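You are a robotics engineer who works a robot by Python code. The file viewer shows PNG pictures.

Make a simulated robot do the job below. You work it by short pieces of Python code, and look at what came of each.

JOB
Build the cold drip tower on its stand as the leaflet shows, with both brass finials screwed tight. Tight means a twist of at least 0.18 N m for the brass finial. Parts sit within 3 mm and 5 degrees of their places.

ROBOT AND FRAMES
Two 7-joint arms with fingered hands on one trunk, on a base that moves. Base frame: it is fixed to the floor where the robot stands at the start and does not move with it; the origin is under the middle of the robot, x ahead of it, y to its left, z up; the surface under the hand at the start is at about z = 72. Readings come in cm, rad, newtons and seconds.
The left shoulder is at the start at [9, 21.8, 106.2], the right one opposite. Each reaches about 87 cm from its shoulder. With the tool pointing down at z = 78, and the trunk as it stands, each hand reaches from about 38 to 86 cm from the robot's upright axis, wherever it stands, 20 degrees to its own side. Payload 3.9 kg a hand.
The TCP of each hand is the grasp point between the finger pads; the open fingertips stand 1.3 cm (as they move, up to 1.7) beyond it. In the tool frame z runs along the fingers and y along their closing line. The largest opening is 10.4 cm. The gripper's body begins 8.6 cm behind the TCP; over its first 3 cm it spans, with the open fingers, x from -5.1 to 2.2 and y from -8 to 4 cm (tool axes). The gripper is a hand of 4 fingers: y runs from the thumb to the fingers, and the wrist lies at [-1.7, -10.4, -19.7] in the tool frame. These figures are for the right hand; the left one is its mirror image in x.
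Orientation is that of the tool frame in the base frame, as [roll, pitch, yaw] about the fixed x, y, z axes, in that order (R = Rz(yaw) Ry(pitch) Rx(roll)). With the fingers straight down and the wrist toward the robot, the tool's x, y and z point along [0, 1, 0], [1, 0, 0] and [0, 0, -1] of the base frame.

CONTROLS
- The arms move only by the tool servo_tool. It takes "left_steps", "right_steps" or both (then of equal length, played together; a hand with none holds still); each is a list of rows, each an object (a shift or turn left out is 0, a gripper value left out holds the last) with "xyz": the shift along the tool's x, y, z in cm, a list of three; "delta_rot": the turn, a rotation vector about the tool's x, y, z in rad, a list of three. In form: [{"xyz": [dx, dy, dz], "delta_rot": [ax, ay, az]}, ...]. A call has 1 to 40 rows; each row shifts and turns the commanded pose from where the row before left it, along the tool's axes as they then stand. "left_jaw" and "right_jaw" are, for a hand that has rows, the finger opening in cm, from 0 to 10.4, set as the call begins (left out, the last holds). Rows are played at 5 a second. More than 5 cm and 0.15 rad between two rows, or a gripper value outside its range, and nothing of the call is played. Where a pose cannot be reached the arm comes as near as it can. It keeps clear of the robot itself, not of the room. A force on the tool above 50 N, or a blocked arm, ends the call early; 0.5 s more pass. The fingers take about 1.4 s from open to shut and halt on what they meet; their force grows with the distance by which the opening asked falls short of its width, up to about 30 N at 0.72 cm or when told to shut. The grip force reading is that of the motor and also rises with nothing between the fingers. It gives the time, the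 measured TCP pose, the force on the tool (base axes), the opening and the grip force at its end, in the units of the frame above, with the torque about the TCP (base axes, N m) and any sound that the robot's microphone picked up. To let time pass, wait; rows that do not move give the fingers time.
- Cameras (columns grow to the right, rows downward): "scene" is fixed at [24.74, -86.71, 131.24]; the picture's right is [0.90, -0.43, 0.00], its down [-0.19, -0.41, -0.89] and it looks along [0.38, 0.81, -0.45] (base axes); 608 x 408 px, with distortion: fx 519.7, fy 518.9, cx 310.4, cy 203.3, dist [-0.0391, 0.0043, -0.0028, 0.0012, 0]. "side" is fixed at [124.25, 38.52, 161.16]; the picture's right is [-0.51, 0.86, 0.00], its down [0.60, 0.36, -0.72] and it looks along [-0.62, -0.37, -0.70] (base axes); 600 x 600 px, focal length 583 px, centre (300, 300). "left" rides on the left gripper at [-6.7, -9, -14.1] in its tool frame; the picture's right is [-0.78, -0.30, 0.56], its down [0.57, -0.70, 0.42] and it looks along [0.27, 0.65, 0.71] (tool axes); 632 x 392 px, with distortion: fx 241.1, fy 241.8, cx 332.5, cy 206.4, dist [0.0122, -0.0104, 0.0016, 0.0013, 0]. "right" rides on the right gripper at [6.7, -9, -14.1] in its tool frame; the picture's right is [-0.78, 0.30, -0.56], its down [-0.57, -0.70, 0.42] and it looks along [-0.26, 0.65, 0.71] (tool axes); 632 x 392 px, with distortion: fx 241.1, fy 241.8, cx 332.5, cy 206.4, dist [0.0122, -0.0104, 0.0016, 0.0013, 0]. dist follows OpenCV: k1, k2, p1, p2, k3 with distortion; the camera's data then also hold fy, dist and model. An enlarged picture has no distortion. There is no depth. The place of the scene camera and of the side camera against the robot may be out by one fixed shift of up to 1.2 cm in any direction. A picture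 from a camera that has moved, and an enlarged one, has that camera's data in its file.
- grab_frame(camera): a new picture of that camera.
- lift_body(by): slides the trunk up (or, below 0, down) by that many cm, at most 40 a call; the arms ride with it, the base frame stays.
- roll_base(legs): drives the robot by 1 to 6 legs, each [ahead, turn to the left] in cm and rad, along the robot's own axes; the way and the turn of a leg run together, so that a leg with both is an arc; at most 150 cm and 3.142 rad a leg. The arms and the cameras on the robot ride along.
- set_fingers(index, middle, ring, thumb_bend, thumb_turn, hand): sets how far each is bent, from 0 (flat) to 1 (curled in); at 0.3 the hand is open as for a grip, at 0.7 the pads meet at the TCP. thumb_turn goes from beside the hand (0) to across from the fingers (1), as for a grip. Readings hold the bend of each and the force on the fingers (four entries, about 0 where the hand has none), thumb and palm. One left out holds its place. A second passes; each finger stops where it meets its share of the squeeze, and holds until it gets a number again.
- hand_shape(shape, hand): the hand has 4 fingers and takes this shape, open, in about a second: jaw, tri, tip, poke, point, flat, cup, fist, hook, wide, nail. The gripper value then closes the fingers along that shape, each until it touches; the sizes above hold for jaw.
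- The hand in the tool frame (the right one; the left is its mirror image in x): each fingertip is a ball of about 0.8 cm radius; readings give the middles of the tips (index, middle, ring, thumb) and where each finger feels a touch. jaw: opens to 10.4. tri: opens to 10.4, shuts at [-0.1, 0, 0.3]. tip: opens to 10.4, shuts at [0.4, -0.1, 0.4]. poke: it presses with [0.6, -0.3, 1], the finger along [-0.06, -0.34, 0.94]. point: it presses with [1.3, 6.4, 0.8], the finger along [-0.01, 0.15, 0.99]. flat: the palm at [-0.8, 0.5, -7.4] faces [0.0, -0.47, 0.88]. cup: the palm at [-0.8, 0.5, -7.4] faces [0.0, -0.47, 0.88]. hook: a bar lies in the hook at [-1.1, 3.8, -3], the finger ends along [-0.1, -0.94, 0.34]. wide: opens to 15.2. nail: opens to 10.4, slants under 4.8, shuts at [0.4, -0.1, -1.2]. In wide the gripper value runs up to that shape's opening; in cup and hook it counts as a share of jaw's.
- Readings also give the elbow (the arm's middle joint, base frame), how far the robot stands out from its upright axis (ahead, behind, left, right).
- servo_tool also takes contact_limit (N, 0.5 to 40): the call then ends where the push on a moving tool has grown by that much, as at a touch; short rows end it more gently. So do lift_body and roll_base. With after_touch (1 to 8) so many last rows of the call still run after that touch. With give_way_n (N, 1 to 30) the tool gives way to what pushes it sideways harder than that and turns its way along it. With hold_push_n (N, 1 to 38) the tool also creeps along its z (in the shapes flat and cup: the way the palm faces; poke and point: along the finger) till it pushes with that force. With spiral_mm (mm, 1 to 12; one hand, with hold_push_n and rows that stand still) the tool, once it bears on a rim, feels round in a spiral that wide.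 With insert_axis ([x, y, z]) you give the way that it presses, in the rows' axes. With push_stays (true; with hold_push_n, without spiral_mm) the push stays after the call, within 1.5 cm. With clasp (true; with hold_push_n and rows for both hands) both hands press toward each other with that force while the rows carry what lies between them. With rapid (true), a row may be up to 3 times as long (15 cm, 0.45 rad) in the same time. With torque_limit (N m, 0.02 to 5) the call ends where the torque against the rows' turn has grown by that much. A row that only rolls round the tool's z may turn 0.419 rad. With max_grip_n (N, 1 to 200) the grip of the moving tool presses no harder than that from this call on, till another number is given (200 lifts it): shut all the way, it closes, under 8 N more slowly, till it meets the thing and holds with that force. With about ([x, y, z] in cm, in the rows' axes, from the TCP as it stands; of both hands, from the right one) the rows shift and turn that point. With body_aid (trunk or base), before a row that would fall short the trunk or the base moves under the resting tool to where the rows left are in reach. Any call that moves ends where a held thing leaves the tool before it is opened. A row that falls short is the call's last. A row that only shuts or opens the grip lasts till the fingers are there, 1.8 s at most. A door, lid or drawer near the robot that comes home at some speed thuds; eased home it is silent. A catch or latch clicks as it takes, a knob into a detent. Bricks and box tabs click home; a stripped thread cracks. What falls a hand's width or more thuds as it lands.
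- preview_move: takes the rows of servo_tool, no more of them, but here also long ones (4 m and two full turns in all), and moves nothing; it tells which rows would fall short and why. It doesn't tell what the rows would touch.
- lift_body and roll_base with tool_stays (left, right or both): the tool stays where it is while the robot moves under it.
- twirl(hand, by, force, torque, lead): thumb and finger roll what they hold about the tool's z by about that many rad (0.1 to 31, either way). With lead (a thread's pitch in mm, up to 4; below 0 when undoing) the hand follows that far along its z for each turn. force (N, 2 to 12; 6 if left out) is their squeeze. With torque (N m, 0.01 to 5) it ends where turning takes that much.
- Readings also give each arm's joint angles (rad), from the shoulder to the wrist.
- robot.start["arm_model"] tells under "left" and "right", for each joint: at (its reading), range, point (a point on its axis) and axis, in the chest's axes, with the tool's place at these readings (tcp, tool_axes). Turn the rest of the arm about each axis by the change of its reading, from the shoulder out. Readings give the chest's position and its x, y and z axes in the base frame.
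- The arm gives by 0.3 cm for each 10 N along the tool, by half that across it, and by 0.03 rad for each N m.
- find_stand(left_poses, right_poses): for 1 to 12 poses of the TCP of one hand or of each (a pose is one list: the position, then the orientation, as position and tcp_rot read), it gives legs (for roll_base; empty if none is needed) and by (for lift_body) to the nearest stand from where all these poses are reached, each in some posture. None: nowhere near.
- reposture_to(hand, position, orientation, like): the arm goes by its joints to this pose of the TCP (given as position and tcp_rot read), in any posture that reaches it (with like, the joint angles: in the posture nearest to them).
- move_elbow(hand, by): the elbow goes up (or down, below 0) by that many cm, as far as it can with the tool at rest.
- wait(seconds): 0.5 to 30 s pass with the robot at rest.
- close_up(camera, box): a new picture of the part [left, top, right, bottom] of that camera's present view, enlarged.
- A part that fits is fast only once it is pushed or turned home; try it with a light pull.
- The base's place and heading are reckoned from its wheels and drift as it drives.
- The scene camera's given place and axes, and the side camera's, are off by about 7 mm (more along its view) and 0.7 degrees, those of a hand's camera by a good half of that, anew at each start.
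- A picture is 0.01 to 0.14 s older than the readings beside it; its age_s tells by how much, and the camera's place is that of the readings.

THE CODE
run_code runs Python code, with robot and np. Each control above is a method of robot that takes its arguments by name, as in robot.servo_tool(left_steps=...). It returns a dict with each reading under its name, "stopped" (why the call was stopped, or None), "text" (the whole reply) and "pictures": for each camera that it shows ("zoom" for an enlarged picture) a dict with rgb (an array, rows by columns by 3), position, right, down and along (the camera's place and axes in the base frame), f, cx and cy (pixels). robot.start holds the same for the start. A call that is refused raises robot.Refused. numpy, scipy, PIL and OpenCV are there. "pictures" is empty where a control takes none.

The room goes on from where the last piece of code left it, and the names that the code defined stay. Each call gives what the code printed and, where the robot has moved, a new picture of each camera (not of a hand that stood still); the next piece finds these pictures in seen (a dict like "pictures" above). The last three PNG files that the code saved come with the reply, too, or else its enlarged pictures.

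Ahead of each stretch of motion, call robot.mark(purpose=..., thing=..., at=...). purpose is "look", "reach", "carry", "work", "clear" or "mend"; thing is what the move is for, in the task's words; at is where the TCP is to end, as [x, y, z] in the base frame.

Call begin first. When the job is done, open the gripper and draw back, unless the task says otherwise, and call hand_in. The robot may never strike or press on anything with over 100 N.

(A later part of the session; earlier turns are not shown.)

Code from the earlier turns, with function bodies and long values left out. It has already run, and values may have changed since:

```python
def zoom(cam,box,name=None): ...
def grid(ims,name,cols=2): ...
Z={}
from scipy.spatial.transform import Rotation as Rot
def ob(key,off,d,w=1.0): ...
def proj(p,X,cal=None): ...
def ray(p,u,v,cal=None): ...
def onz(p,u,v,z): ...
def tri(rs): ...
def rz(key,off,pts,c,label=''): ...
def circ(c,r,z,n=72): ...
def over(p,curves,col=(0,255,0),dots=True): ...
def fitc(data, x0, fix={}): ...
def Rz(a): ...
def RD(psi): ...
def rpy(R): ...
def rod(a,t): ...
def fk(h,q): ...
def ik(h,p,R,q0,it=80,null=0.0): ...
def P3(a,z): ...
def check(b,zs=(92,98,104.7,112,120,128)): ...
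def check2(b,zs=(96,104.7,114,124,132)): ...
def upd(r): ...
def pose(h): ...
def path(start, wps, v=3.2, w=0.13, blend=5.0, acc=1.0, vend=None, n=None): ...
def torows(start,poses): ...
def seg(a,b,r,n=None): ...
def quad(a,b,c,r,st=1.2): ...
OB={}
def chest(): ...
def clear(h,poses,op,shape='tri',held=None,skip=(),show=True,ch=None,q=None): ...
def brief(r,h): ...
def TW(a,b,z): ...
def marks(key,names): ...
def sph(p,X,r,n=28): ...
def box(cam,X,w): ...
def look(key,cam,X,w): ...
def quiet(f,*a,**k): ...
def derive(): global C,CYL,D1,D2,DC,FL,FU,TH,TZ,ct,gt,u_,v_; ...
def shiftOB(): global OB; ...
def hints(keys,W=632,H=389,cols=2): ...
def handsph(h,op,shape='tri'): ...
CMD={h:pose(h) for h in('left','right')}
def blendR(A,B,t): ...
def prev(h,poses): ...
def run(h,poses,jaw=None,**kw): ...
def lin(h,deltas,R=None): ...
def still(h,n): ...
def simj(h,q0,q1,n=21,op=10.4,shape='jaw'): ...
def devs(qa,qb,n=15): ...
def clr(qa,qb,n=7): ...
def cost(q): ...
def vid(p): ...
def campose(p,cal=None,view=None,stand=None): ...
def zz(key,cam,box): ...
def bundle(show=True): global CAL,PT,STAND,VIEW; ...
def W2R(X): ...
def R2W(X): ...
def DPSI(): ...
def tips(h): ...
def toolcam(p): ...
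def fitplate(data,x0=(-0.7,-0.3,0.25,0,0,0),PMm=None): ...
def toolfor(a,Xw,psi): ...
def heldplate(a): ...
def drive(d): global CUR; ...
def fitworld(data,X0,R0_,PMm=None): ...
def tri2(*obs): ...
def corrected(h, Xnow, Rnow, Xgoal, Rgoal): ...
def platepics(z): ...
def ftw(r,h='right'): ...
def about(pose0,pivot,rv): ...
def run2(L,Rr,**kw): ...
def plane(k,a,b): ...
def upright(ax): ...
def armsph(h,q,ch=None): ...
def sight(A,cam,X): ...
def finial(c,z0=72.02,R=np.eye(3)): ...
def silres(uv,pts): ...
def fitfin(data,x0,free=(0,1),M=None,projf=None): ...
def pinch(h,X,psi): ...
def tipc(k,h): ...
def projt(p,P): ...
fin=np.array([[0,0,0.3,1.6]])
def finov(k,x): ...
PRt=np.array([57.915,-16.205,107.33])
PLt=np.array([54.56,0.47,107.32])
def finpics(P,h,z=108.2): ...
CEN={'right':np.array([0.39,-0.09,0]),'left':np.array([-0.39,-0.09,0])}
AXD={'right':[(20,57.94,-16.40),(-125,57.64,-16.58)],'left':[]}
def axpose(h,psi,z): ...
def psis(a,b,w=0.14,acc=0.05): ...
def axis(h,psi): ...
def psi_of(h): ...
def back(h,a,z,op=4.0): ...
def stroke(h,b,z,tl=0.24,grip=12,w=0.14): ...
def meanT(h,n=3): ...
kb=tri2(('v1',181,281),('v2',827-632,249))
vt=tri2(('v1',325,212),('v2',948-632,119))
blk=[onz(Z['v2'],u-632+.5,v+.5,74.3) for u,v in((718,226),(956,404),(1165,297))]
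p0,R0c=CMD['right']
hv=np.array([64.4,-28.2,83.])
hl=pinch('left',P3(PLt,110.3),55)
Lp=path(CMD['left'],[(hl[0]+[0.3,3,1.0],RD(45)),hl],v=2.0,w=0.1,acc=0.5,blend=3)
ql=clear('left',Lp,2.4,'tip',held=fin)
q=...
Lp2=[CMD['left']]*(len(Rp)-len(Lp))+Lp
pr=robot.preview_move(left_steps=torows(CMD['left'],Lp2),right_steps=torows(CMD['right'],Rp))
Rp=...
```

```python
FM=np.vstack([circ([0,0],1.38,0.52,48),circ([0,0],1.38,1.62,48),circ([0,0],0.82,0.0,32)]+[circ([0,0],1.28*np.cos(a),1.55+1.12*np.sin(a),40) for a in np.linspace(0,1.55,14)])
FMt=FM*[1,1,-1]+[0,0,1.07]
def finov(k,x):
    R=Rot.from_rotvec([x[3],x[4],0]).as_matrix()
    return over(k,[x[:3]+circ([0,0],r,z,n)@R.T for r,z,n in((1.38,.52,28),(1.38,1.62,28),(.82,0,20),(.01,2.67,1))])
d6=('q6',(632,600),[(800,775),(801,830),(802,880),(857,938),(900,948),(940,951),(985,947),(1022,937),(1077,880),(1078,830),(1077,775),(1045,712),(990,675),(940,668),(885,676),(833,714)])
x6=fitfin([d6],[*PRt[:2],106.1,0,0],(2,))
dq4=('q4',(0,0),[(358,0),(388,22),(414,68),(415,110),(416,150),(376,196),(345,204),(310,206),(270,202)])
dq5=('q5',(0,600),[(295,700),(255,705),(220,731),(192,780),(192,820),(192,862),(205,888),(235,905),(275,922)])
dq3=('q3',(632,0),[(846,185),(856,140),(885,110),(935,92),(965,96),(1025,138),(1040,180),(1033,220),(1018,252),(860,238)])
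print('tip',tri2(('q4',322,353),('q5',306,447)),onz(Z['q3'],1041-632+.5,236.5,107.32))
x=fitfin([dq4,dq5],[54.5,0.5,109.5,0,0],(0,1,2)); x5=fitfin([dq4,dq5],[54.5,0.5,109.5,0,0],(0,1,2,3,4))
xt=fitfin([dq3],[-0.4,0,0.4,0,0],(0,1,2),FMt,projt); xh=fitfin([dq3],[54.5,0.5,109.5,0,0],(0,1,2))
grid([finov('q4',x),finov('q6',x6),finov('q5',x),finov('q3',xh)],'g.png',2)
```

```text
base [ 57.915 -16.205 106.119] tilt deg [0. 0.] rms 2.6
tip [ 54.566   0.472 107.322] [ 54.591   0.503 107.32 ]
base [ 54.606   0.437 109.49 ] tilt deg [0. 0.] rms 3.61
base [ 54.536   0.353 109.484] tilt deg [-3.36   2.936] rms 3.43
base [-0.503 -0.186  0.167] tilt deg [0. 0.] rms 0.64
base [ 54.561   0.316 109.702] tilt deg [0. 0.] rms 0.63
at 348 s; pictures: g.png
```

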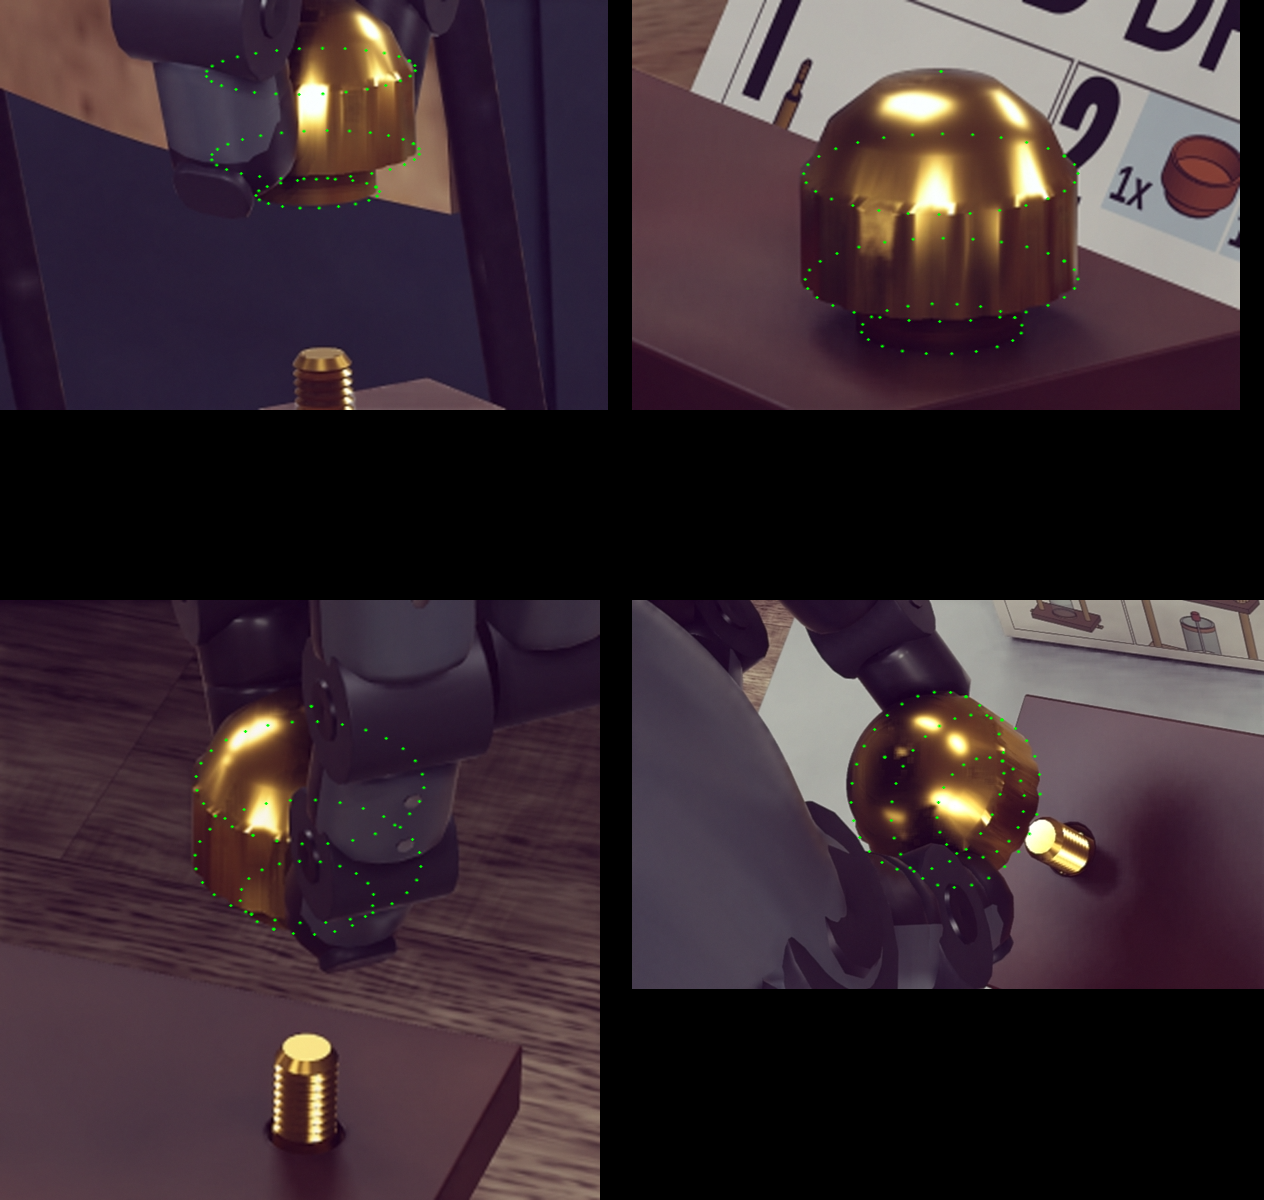

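```python
PLt=np.array([54.566,0.472,107.32])
pm=pose('left')[0]; tgt=pm+np.array([-0.02,0.05,107.65-109.52]); print(CMD['left'][0],pm)
r=run('left',path(CMD['left'],[(tgt,None)],n=4,acc=0.35)); ftw(r,'left')
finpics(PLt,'left')
xg=np.r_[PLt[:2],107.65,0,0]
grid([finov('q4',xg),Z['q3']['rgb'],finov('q5',xg)],'g.png',2)
```

```text
[ 54.226   0.675 110.701] [ 54.09   0.71 110.82]
t 349.3 stop: None | p [ 53.85   0.74 109.06] psi 54.90 z-axis [-0.     0.001 -1.   ] F [-0.2, -0.9, -0.7] T [0.0, 0.01, 0.02] open 2.13 grip 12.0 [10.1, 0.1, 0.0, 0.0, 10.2, 0.0]
   tips [[-0.84, 1.61, 0.4], [1.05, -0.17, -5.69], [2.99, -0.37, -6.52], [0.01, -1.93, 0.28]] q [2.346, 0.712, -1.686, 1.676, 1.874, -1.813, 2.211] chest [0.76, 0.12, 104.7]
    {'left_touch': [[-0.7, 1.22, 0.43], None, None, [-0.25, -1.35, 0.23]], "left joints allow a turn about the tool's z of": [3.665, -0.873]}
F(u,v,z) [-0.37 -0.84 -0.7 ] T(u,v,z) [0.002 0.01  0.02 ]
at 349 s; pictures: scene, left, side, g.png
```

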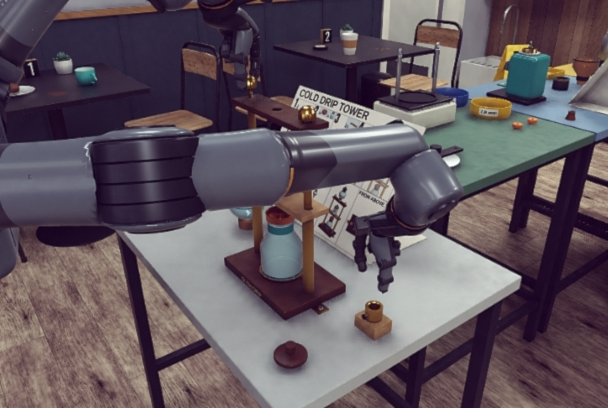

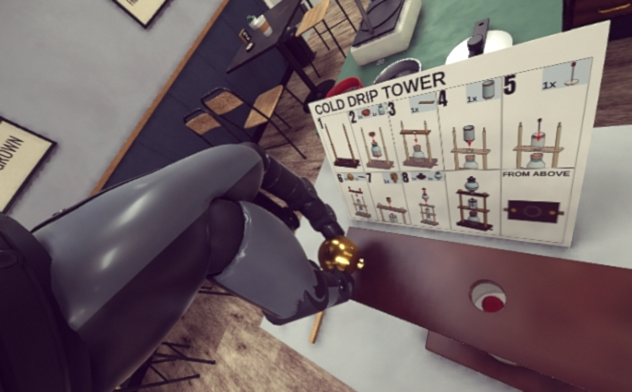

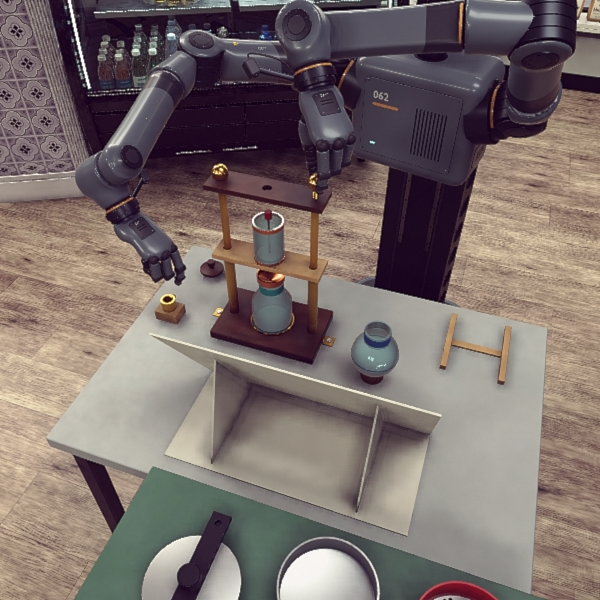

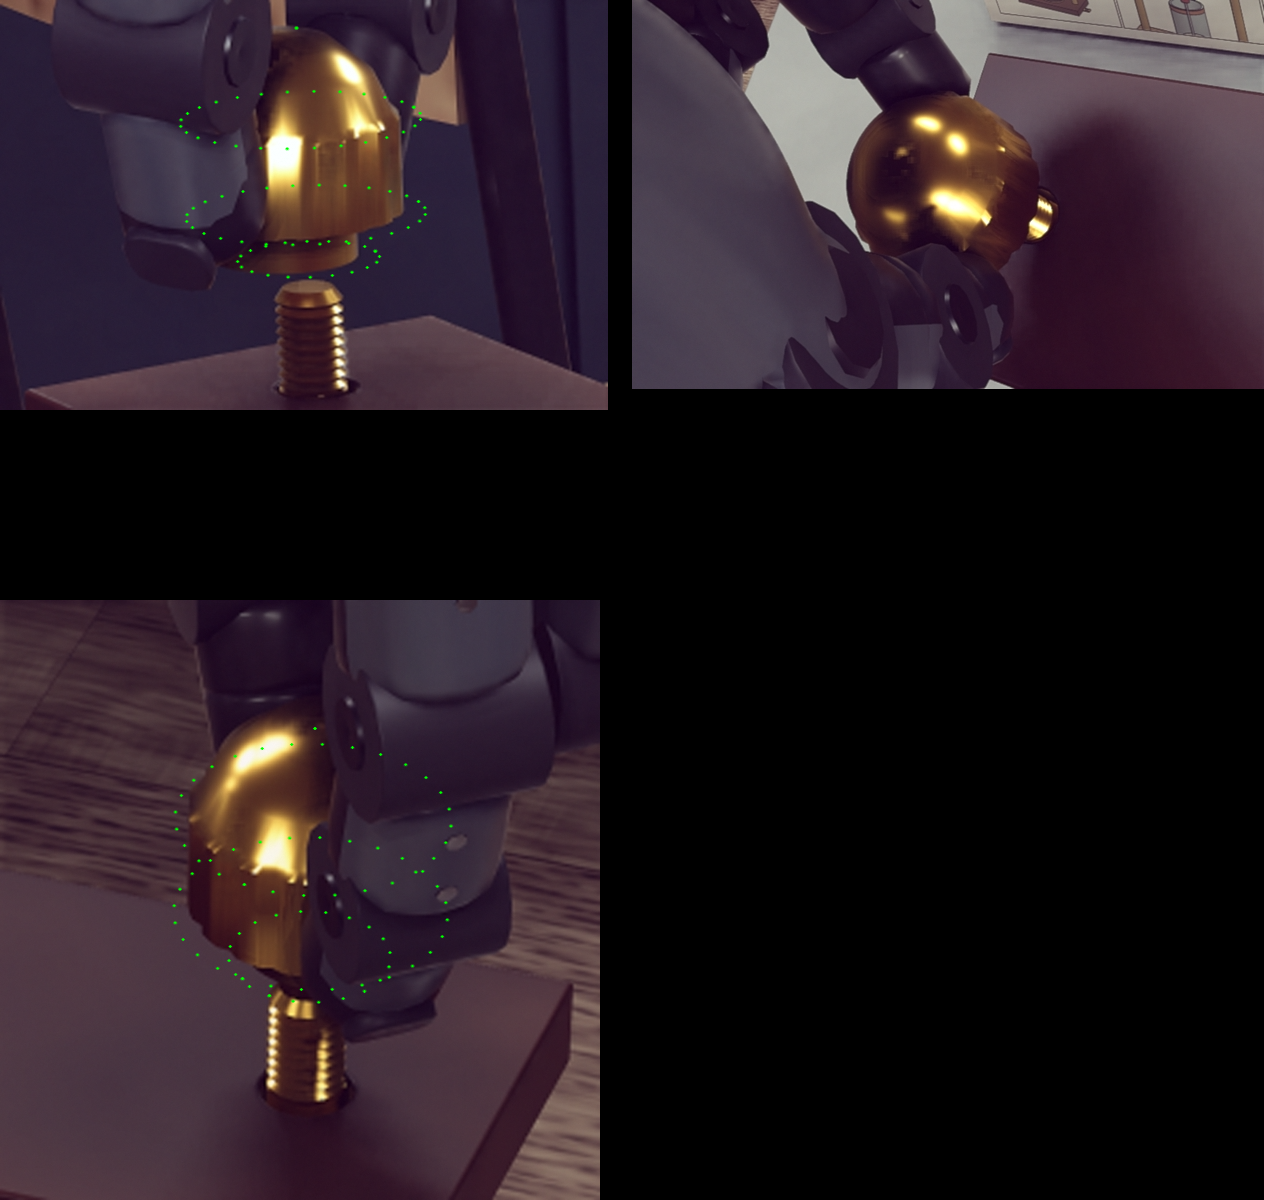

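```python
dq4=('q4',(0,0),[(310,29),(345,43),(375,73),(400,118),(402,165),(403,210),(358,262),(320,271),(280,274),(240,270)])
dq5=('q5',(0,600),[(315,707),(275,713),(228,745),(190,810),(189,860),(189,910),(205,937),(240,955),(290,978)])
x=fitfin([dq4,dq5],[54.5,0.5,107.7,0,0],(0,1,2))
d=PLt[:2]-x[:2]; print(d)
CMD['left']=(pose('left')[0],CMD['left'][1])
r=run('left',lin('left',[[d[0]*.6,d[1]*.6,-0.04],[d[0]*.4,d[1]*.4,-0.08]])); ftw(r,'left')
finpics(PLt,'left')
xg=np.r_[PLt[:2],107.58,0,0]
grid([finov('q4',xg),Z['q3']['rgb'],finov('q5',xg)],'g.png',2)
```

```text
base [ 54.351   0.557 107.666] tilt deg [0. 0.] rms 3.78
[ 0.215 -0.085]
t 350.0 stop: None | p [ 54.29   0.51 108.83] psi 54.90 z-axis [-0.     0.001 -1.   ] F [0.2, -0.2, -0.4] T [0.01, -0.02, -0.01] open 2.13 grip 12.4 [10.1, 0.1, 0.1, 0.1, 10.2, 0.1]
   tips [[-0.84, 1.61, 0.4], [1.05, -0.17, -5.69], [2.99, -0.37, -6.52], [0.01, -1.93, 0.28]] q [2.34, 0.702, -1.686, 1.665, 1.868, -1.812, 2.21] chest [0.79, 0.12, 104.69]
    {'left_touch': [[-0.67, 1.31, 0.4], None, None, [-0.25, -1.39, 0.26]], "left joints allow a turn about the tool's z of": [3.491, -0.873]}
F(u,v,z) [ 0.16 -0.24 -0.4 ] T(u,v,z) [ 0.006 -0.022 -0.01 ]
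at 350 s; pictures: scene, left, side, g.png
```

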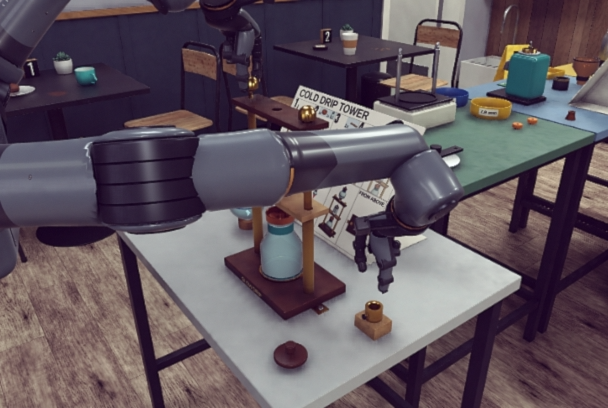

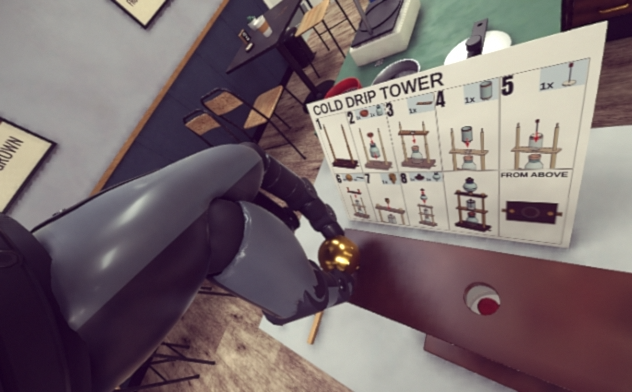

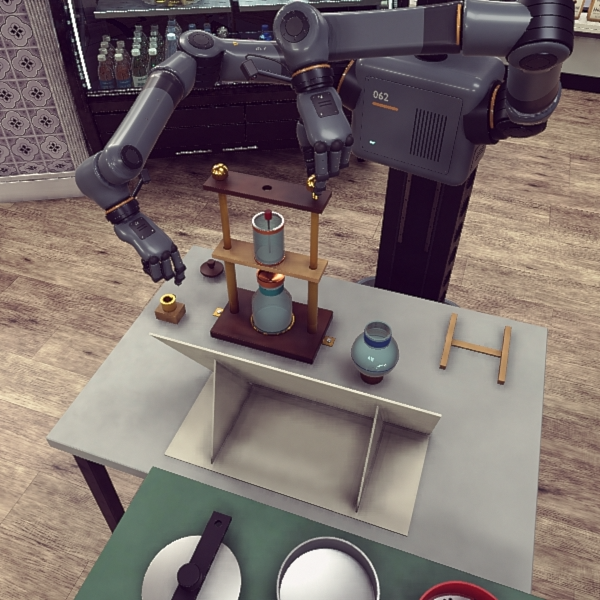

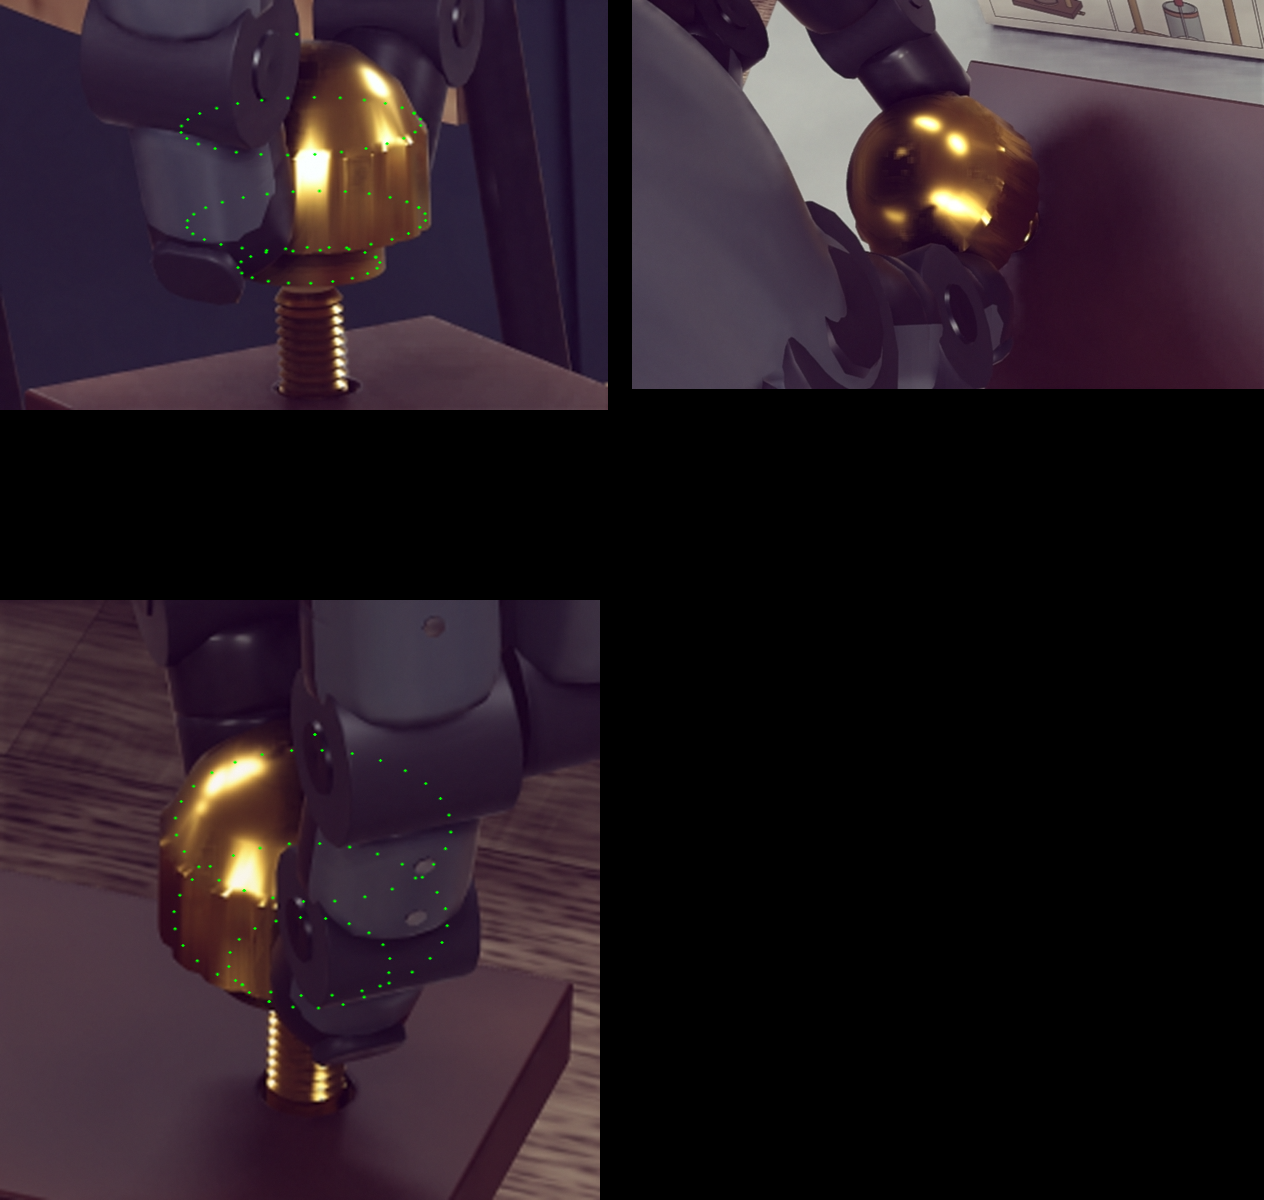

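```python
r=run('left',lin('left',[[-0.02,0.11,-0.05]]+[[0,0,-0.12]]*9),contact_limit=2.5); ftw(r,'left')
finpics(PLt,'left',107.8)
xg=np.r_[PLt[:2],106.52,0,0]
grid([finov('q4',xg),Z['q3']['rgb'],finov('q5',xg)],'g.png',2)
```

```text
t 352.0 stop: stopped in row 7 (left hand): the force on the tool changed by as much as was asked; the commanded pose now lies on the row's line, as far along as the tool got | p [ 54.42   0.77 108.47] psi 54.90 z-axis [-0.     0.001 -1.   ] F [-1.4, -0.2, 1.5] T [-0.01, 0.02, -0.02] open 2.12 grip 11.8 [10.5, 0.0, 0.1, 0.0, 11.1, 0.1]
   tips [[-0.84, 1.61, 0.4], [1.05, -0.17, -5.69], [2.99, -0.37, -6.52], [-0.08, -2.01, 0.35]] q [2.332, 0.705, -1.689, 1.672, 1.862, -1.805, 2.213] chest [0.75, 0.11, 104.69]
    {'left_touch': [[-0.7, 1.16, 0.35], None, None, [-0.13, -1.47, 0.34]], "left joints allow a turn about the tool's z of": [3.665, -0.873], 'stopped in row 7 (left hand)': "the force on the tool changed by as much as was asked; the commanded pose now lies on the row's line, as far along as the tool got"}
F(u,v,z) [-1.41  0.08  1.5 ] T(u,v,z) [-0.006  0.022 -0.02 ]
at 352 s; pictures: scene, left, side, g.png
```

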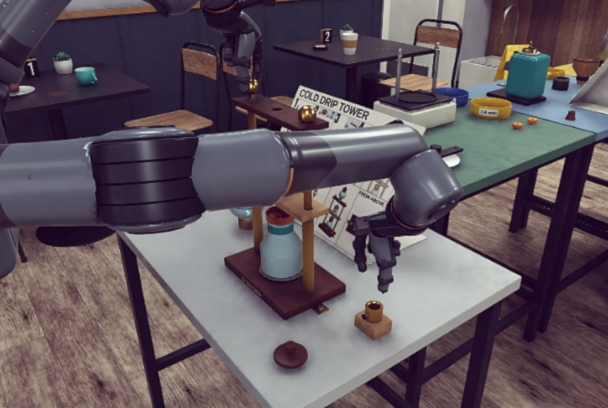

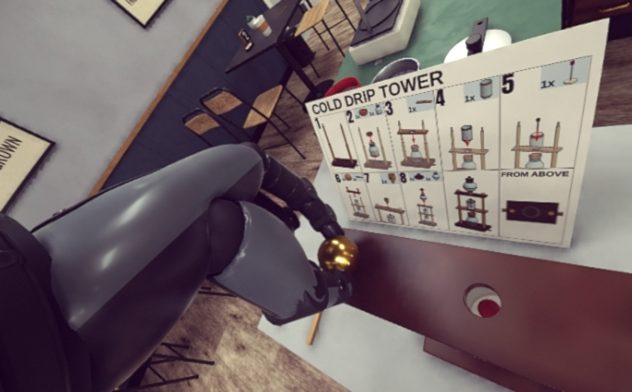

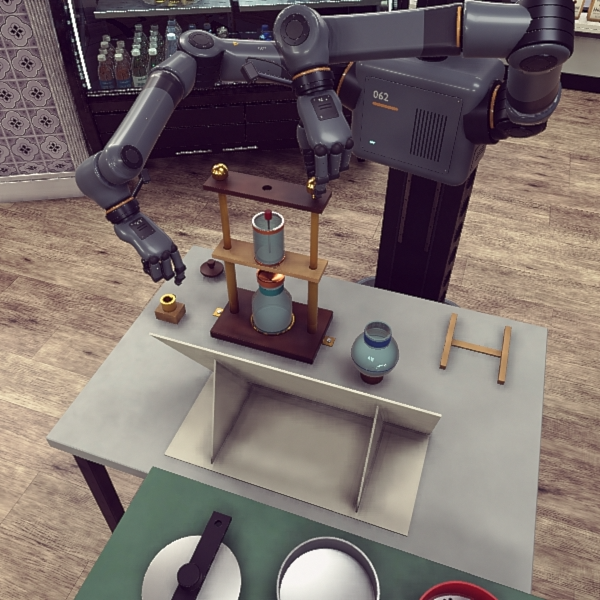

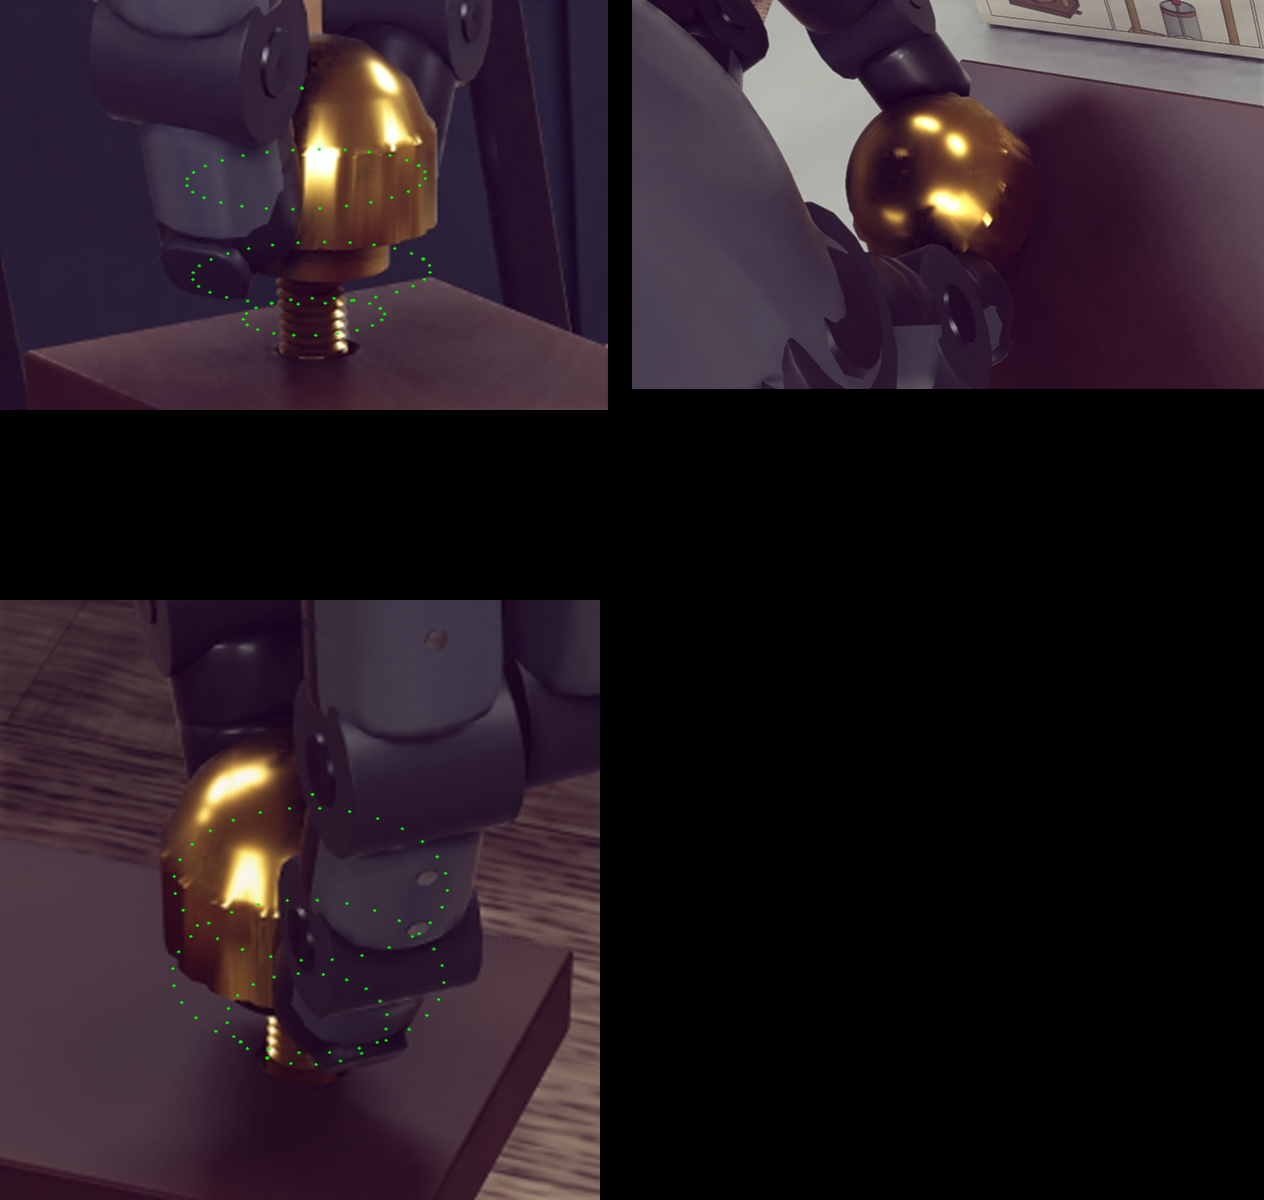

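```python
r=run('left',lin('left',[[-0.11,0.07,0.0]]+[[0,0,-0.11]]*8),contact_limit=3); ftw(r,'left')
finpics(PLt,'left',107.8)
grid([finov('q4',xg),Z['q3']['rgb'],finov('q5',xg)],'g.png',2)
```

```text
t 354.0 stop: stopped in row 8 (left hand): the force on the tool changed by as much as was asked; the commanded pose now lies on the row's line, as far along as the tool got | p [ 54.12   0.85 107.89] psi 54.84 z-axis [-0.002  0.003 -1.   ] F [0.0, -3.3, -2.5] T [0.0, 0.0, -0.02] open 2.15 grip 11.9 [9.8, 0.0, 0.0, 0.0, 11.4, 0.0]
   tips [[-0.84, 1.61, 0.4], [1.05, -0.17, -5.69], [2.99, -0.37, -6.52], [-0.08, -2.01, 0.35]] q [2.327, 0.716, -1.689, 1.696, 1.859, -1.799, 2.227] chest [0.76, -0.1, 104.76]
    {'left_touch': [[-0.74, 1.13, 0.51], None, None, [-0.19, -1.39, 0.27]], "left joints allow a turn about the tool's z of": [3.665, -0.873], 'stopped in row 8 (left hand)': "the force on the tool changed by as much as was asked; the commanded pose now lies on the row's line, as far along as the tool got"}
F(u,v,z) [-0.64 -3.24 -2.5 ] T(u,v,z) [ 0.    0.   -0.02]
at 354 s; pictures: scene, left, side, g.png
```

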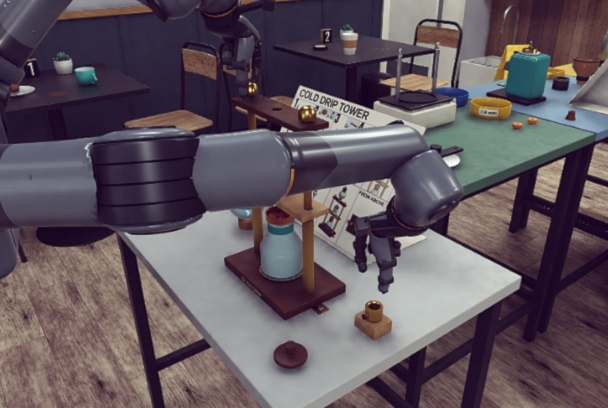

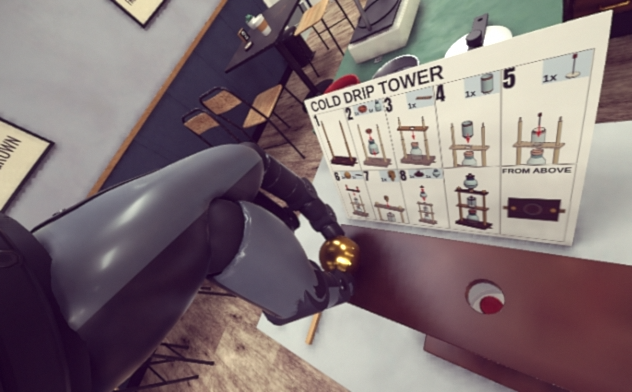

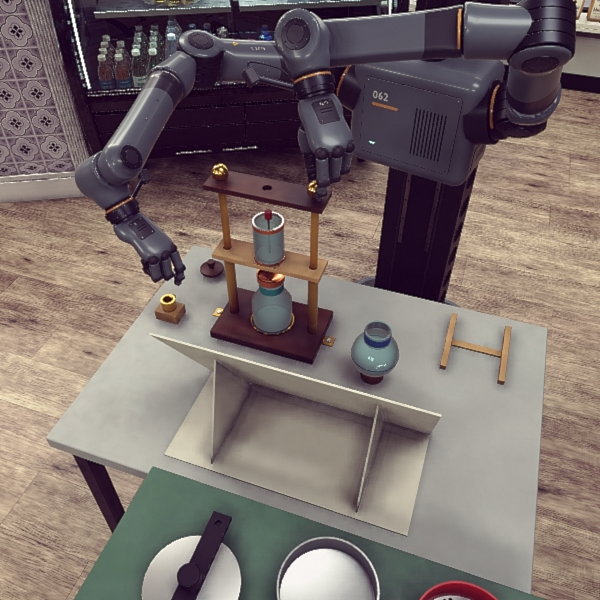

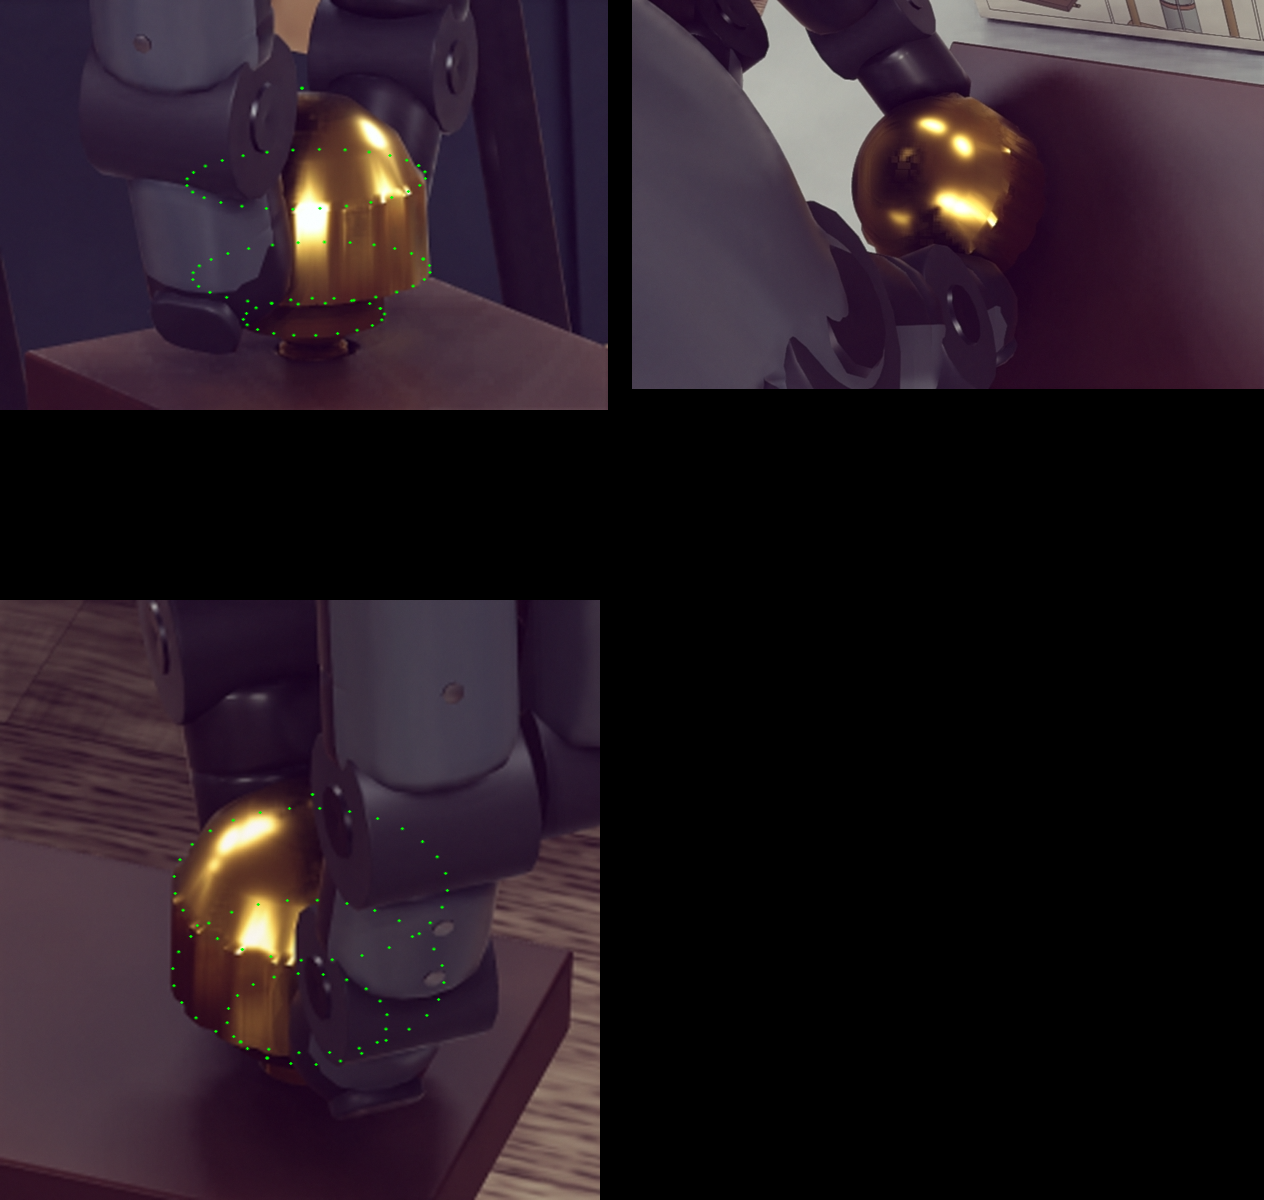

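```python
CEN['left']=np.array([-0.43,-0.15,0])
def runx(h,poses,**kw):
    r=run(h,poses,**kw)
    if not r['stopped']: CMD[h]=poses[-1]
    return r
CMD['left']=(pose('left')[0],RD(55))
A0=(CMD['left'][0]+RD(55)@CEN['left'])[:2]+[-0.01,-0.09]
AXD['left']=[(-125,*A0),(55,*A0)]; zL=CMD['left'][0][2]-0.05
robot.mark(purpose='work',thing='left brass finial',at=list(P3(A0,107.5)))
pp=[axpose('left',x,zL-0.125*(55-x)/360) for x in psis(55,-122)]
prev('left',pp)
r=runx('left',pp,torque_limit=0.22,contact_limit=9); ftw(r,'left')
finpics(PLt,'left',107.6); zz('q3','left',[278,220,398,294])
xg=np.r_[PLt[:2],106.1,0,0]
grid([finov('q4',xg),Z['q3']['rgb'],finov('q5',xg)],'g.png',2)
```

```text
preview: every row is in reach
t 359.1 stop: None | p [ 54.76  -0.23 107.85] psi -122.37 z-axis [-0.004 -0.009 -1.   ] F [3.6, 0.1, -2.2] T [-0.04, -0.02, 0.02] open 2.16 grip 12.1 [8.9, 0.1, 0.0, 0.1, 11.9, 0.1]
   tips [[-0.84, 1.61, 0.4], [1.05, -0.17, -5.69], [2.99, -0.37, -6.52], [-0.08, -2.01, 0.35]] q [1.785, 0.768, -1.066, 1.239, 2.395, -1.67, -1.044] chest [0.94, 0.07, 104.49]
    {'left_touch': [[-0.76, 1.13, 0.35], None, None, [-0.14, -1.4, 0.21]], "left joints allow a turn about the tool's z of": [0.524, -3.84]}
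F(u,v,z) [ 3.55 -0.6  -2.2 ] T(u,v,z) [-0.043 -0.012  0.02 ]
at 359 s; pictures: scene, left, side, g.png
```

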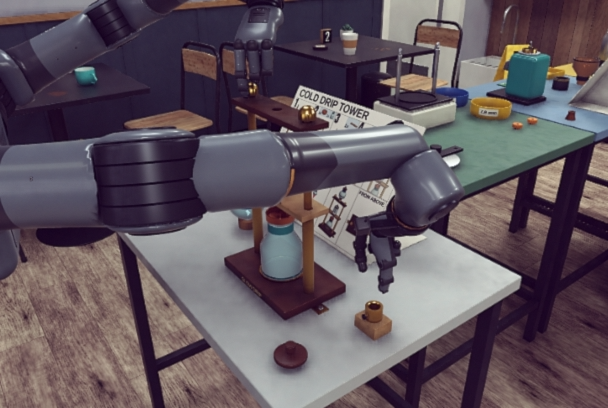

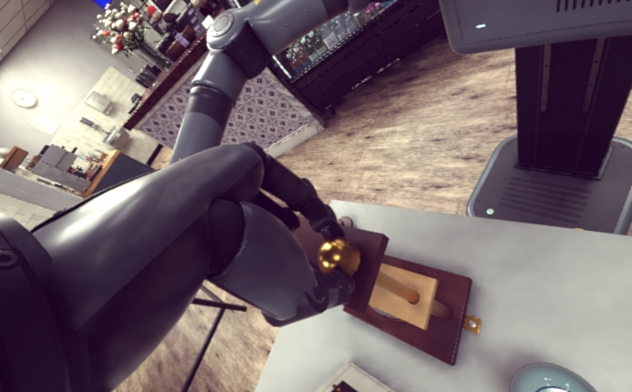

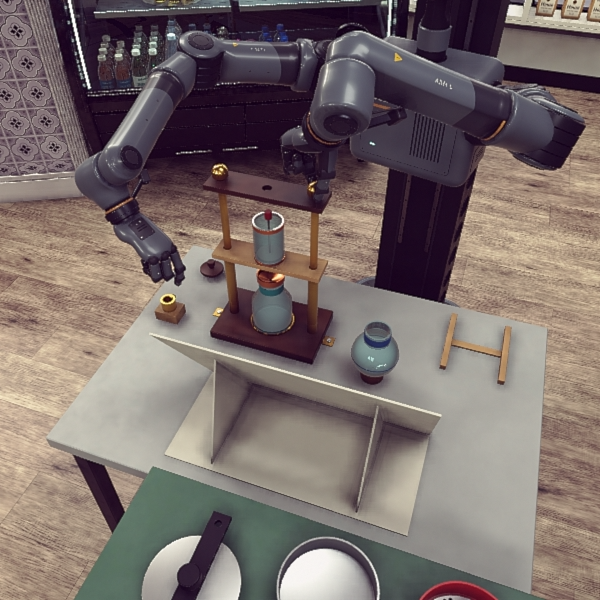

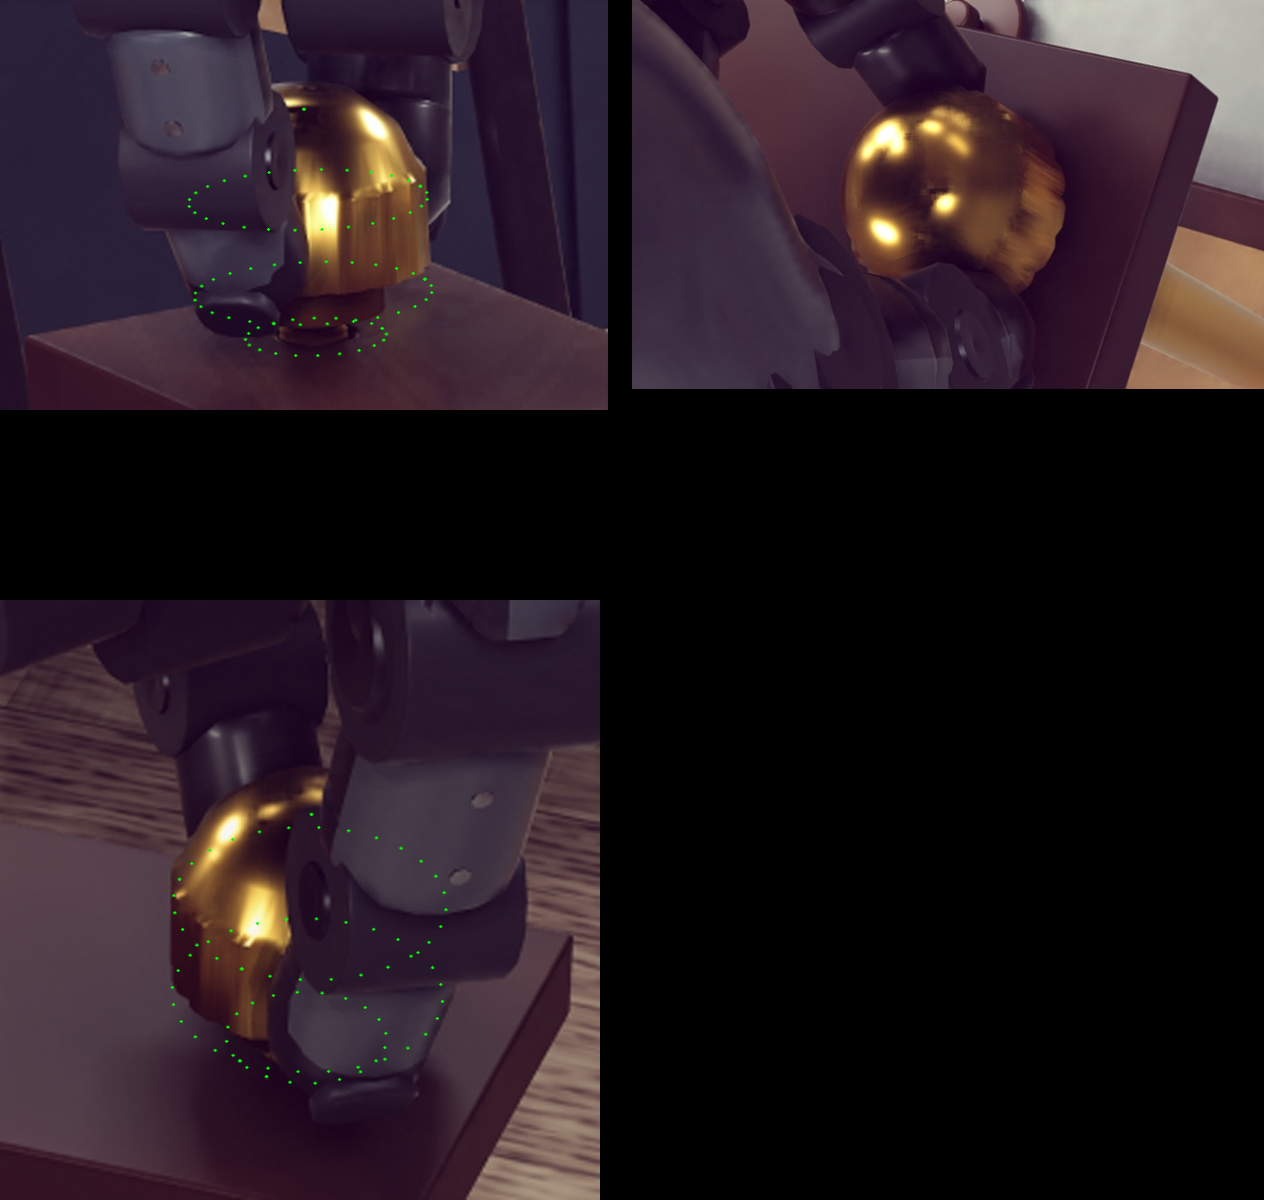

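```python
AXD['left']=[(-125,A0[0]+0.10,A0[1]),(55,*A0)]
def back(h,a,z,op=3.9):
    a0=psi_of(h); ps=psis(a0,a,w=0.148,acc=0.06); p0=CMD[h][0]; d=p0-axpose(h,a0,z)[0]; pp=[CMD[h]]*2
    for i,x in enumerate(ps):
        q_,R=axpose(h,x,z); pp.append((q_+max(0,1-(i+1)/4)*d,R))
    return runx(h,pp,jaw=op)
def stroke(h,b,z,tl=0.22,grip=12,w=0.14):
    a=psi_of(h); t0=axpose(h,a,z)
    pp=[t0]*4+[axpose(h,x,z-0.125*(a-x)/360) for x in psis(a,b,w=w)]
    r=runx(h,pp,jaw=0,max_grip_n=grip,torque_limit=tl); ftw(r,h); return r
for k,z in enumerate((zL-0.05,zL-0.09)):
    back('left',55,z)
    r=stroke('left',-122,z)
    F=np.array(r['left_ft_force'])
    if r['stopped'] or np.linalg.norm(F)>7: break
finpics(PLt,'left',107.6); zz('q3','left',[278,220,398,294])
grid([finov('q4',xg),Z['q3']['rgb']],'g.png',2)
```

```text
t 365.3 stop: None | p [ 53.99   0.59 107.9 ] psi 54.96 z-axis [-0.006 -0.004 -1.   ] F [0.3, -0.6, 0.6] T [0.0, 0.03, -0.02] open 3.96 grip 0.0 [0.1, 0.0, 0.0, 0.1, 0.0, 0.1]
   tips [[-0.88, 2.64, 0.39], [1.13, -0.34, -4.55], [2.94, -0.75, -5.47], [0.05, -2.79, 0.3]] q [2.342, 0.705, -1.703, 1.686, 1.88, -1.789, 2.225] chest [0.9, 0.02, 104.76]
    {"left joints allow a turn about the tool's z of": [3.665, -0.873]}
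t 372.1 stop: None | p [ 54.84  -0.06 107.9 ] psi -122.20 z-axis [ 0.006 -0.008 -1.   ] F [4.2, 1.2, -0.1] T [0.02, -0.02, -0.01] open 2.01 grip 12.5 [9.8, 0.0, 0.1, 0.0, 13.1, 0.1]
   tips [[-0.78, 1.51, 0.41], [1.17, -0.31, -5.84], [2.95, -0.42, -6.42], [0.0, -1.85, 0.37]] q [1.784, 0.771, -1.073, 1.248, 2.389, -1.66, -1.047] chest [0.88, 0.07, 104.97]
    {'left_touch': [[-0.69, 1.11, 0.37], None, None, [-0.05, -1.42, 0.24]], "left joints allow a turn about the tool's z of": [0.524, -3.84]}
F(u,v,z) [ 4.35  0.36 -0.1 ] T(u,v,z) [ 0.016 -0.024 -0.01 ]
t 378.6 stop: None | p [ 53.93   0.63 107.98] psi 55.02 z-axis [ 0.003  0.001 -1.   ] F [-0.1, 0.2, 0.0] T [0.04, -0.01, -0.01] open 3.85 grip 0.1 [0.1, 0.0, 0.0, 0.0, 0.0, 0.1]
   tips [[-0.94, 2.58, 0.41], [1.12, -0.4, -4.58], [3.03, -0.79, -5.43], [-0.01, -2.83, 0.34]] q [2.365, 0.703, -1.724, 1.693, 1.89, -1.775, 2.227] chest [0.88, 0.12, 104.6]
    {"left joints allow a turn about the tool's z of": [3.665, -0.873]}
t 385.1 stop: None | p [ 55.03  -0.14 107.88] psi -121.69 z-axis [ 0.003 -0.008 -1.   ] F [3.7, -0.7, 1.1] T [0.05, -0.01, -0.01] open 2.04 grip 12.0 [10.9, 0.1, 0.0, 0.0, 13.0, 0.0]
   tips [[-0.81, 1.6, 0.33], [1.14, -0.18, -5.72], [3.01, -0.43, -6.4], [-0.1, -1.98, 0.23]] q [1.791, 0.773, -1.084, 1.246, 2.396, -1.653, -1.045] chest [0.83, 0.1, 104.75]
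    {'left_touch': [[-0.83, 1.21, 0.44], None, None, [-0.06, -1.43, 0.32]], "left joints allow a turn about the tool's z of": [0.524, -3.84]}
F(u,v,z) [ 3.49 -1.41  1.1 ] T(u,v,z) [ 0.047 -0.02  -0.01 ]
at 385 s; pictures: scene, side, g.png
```

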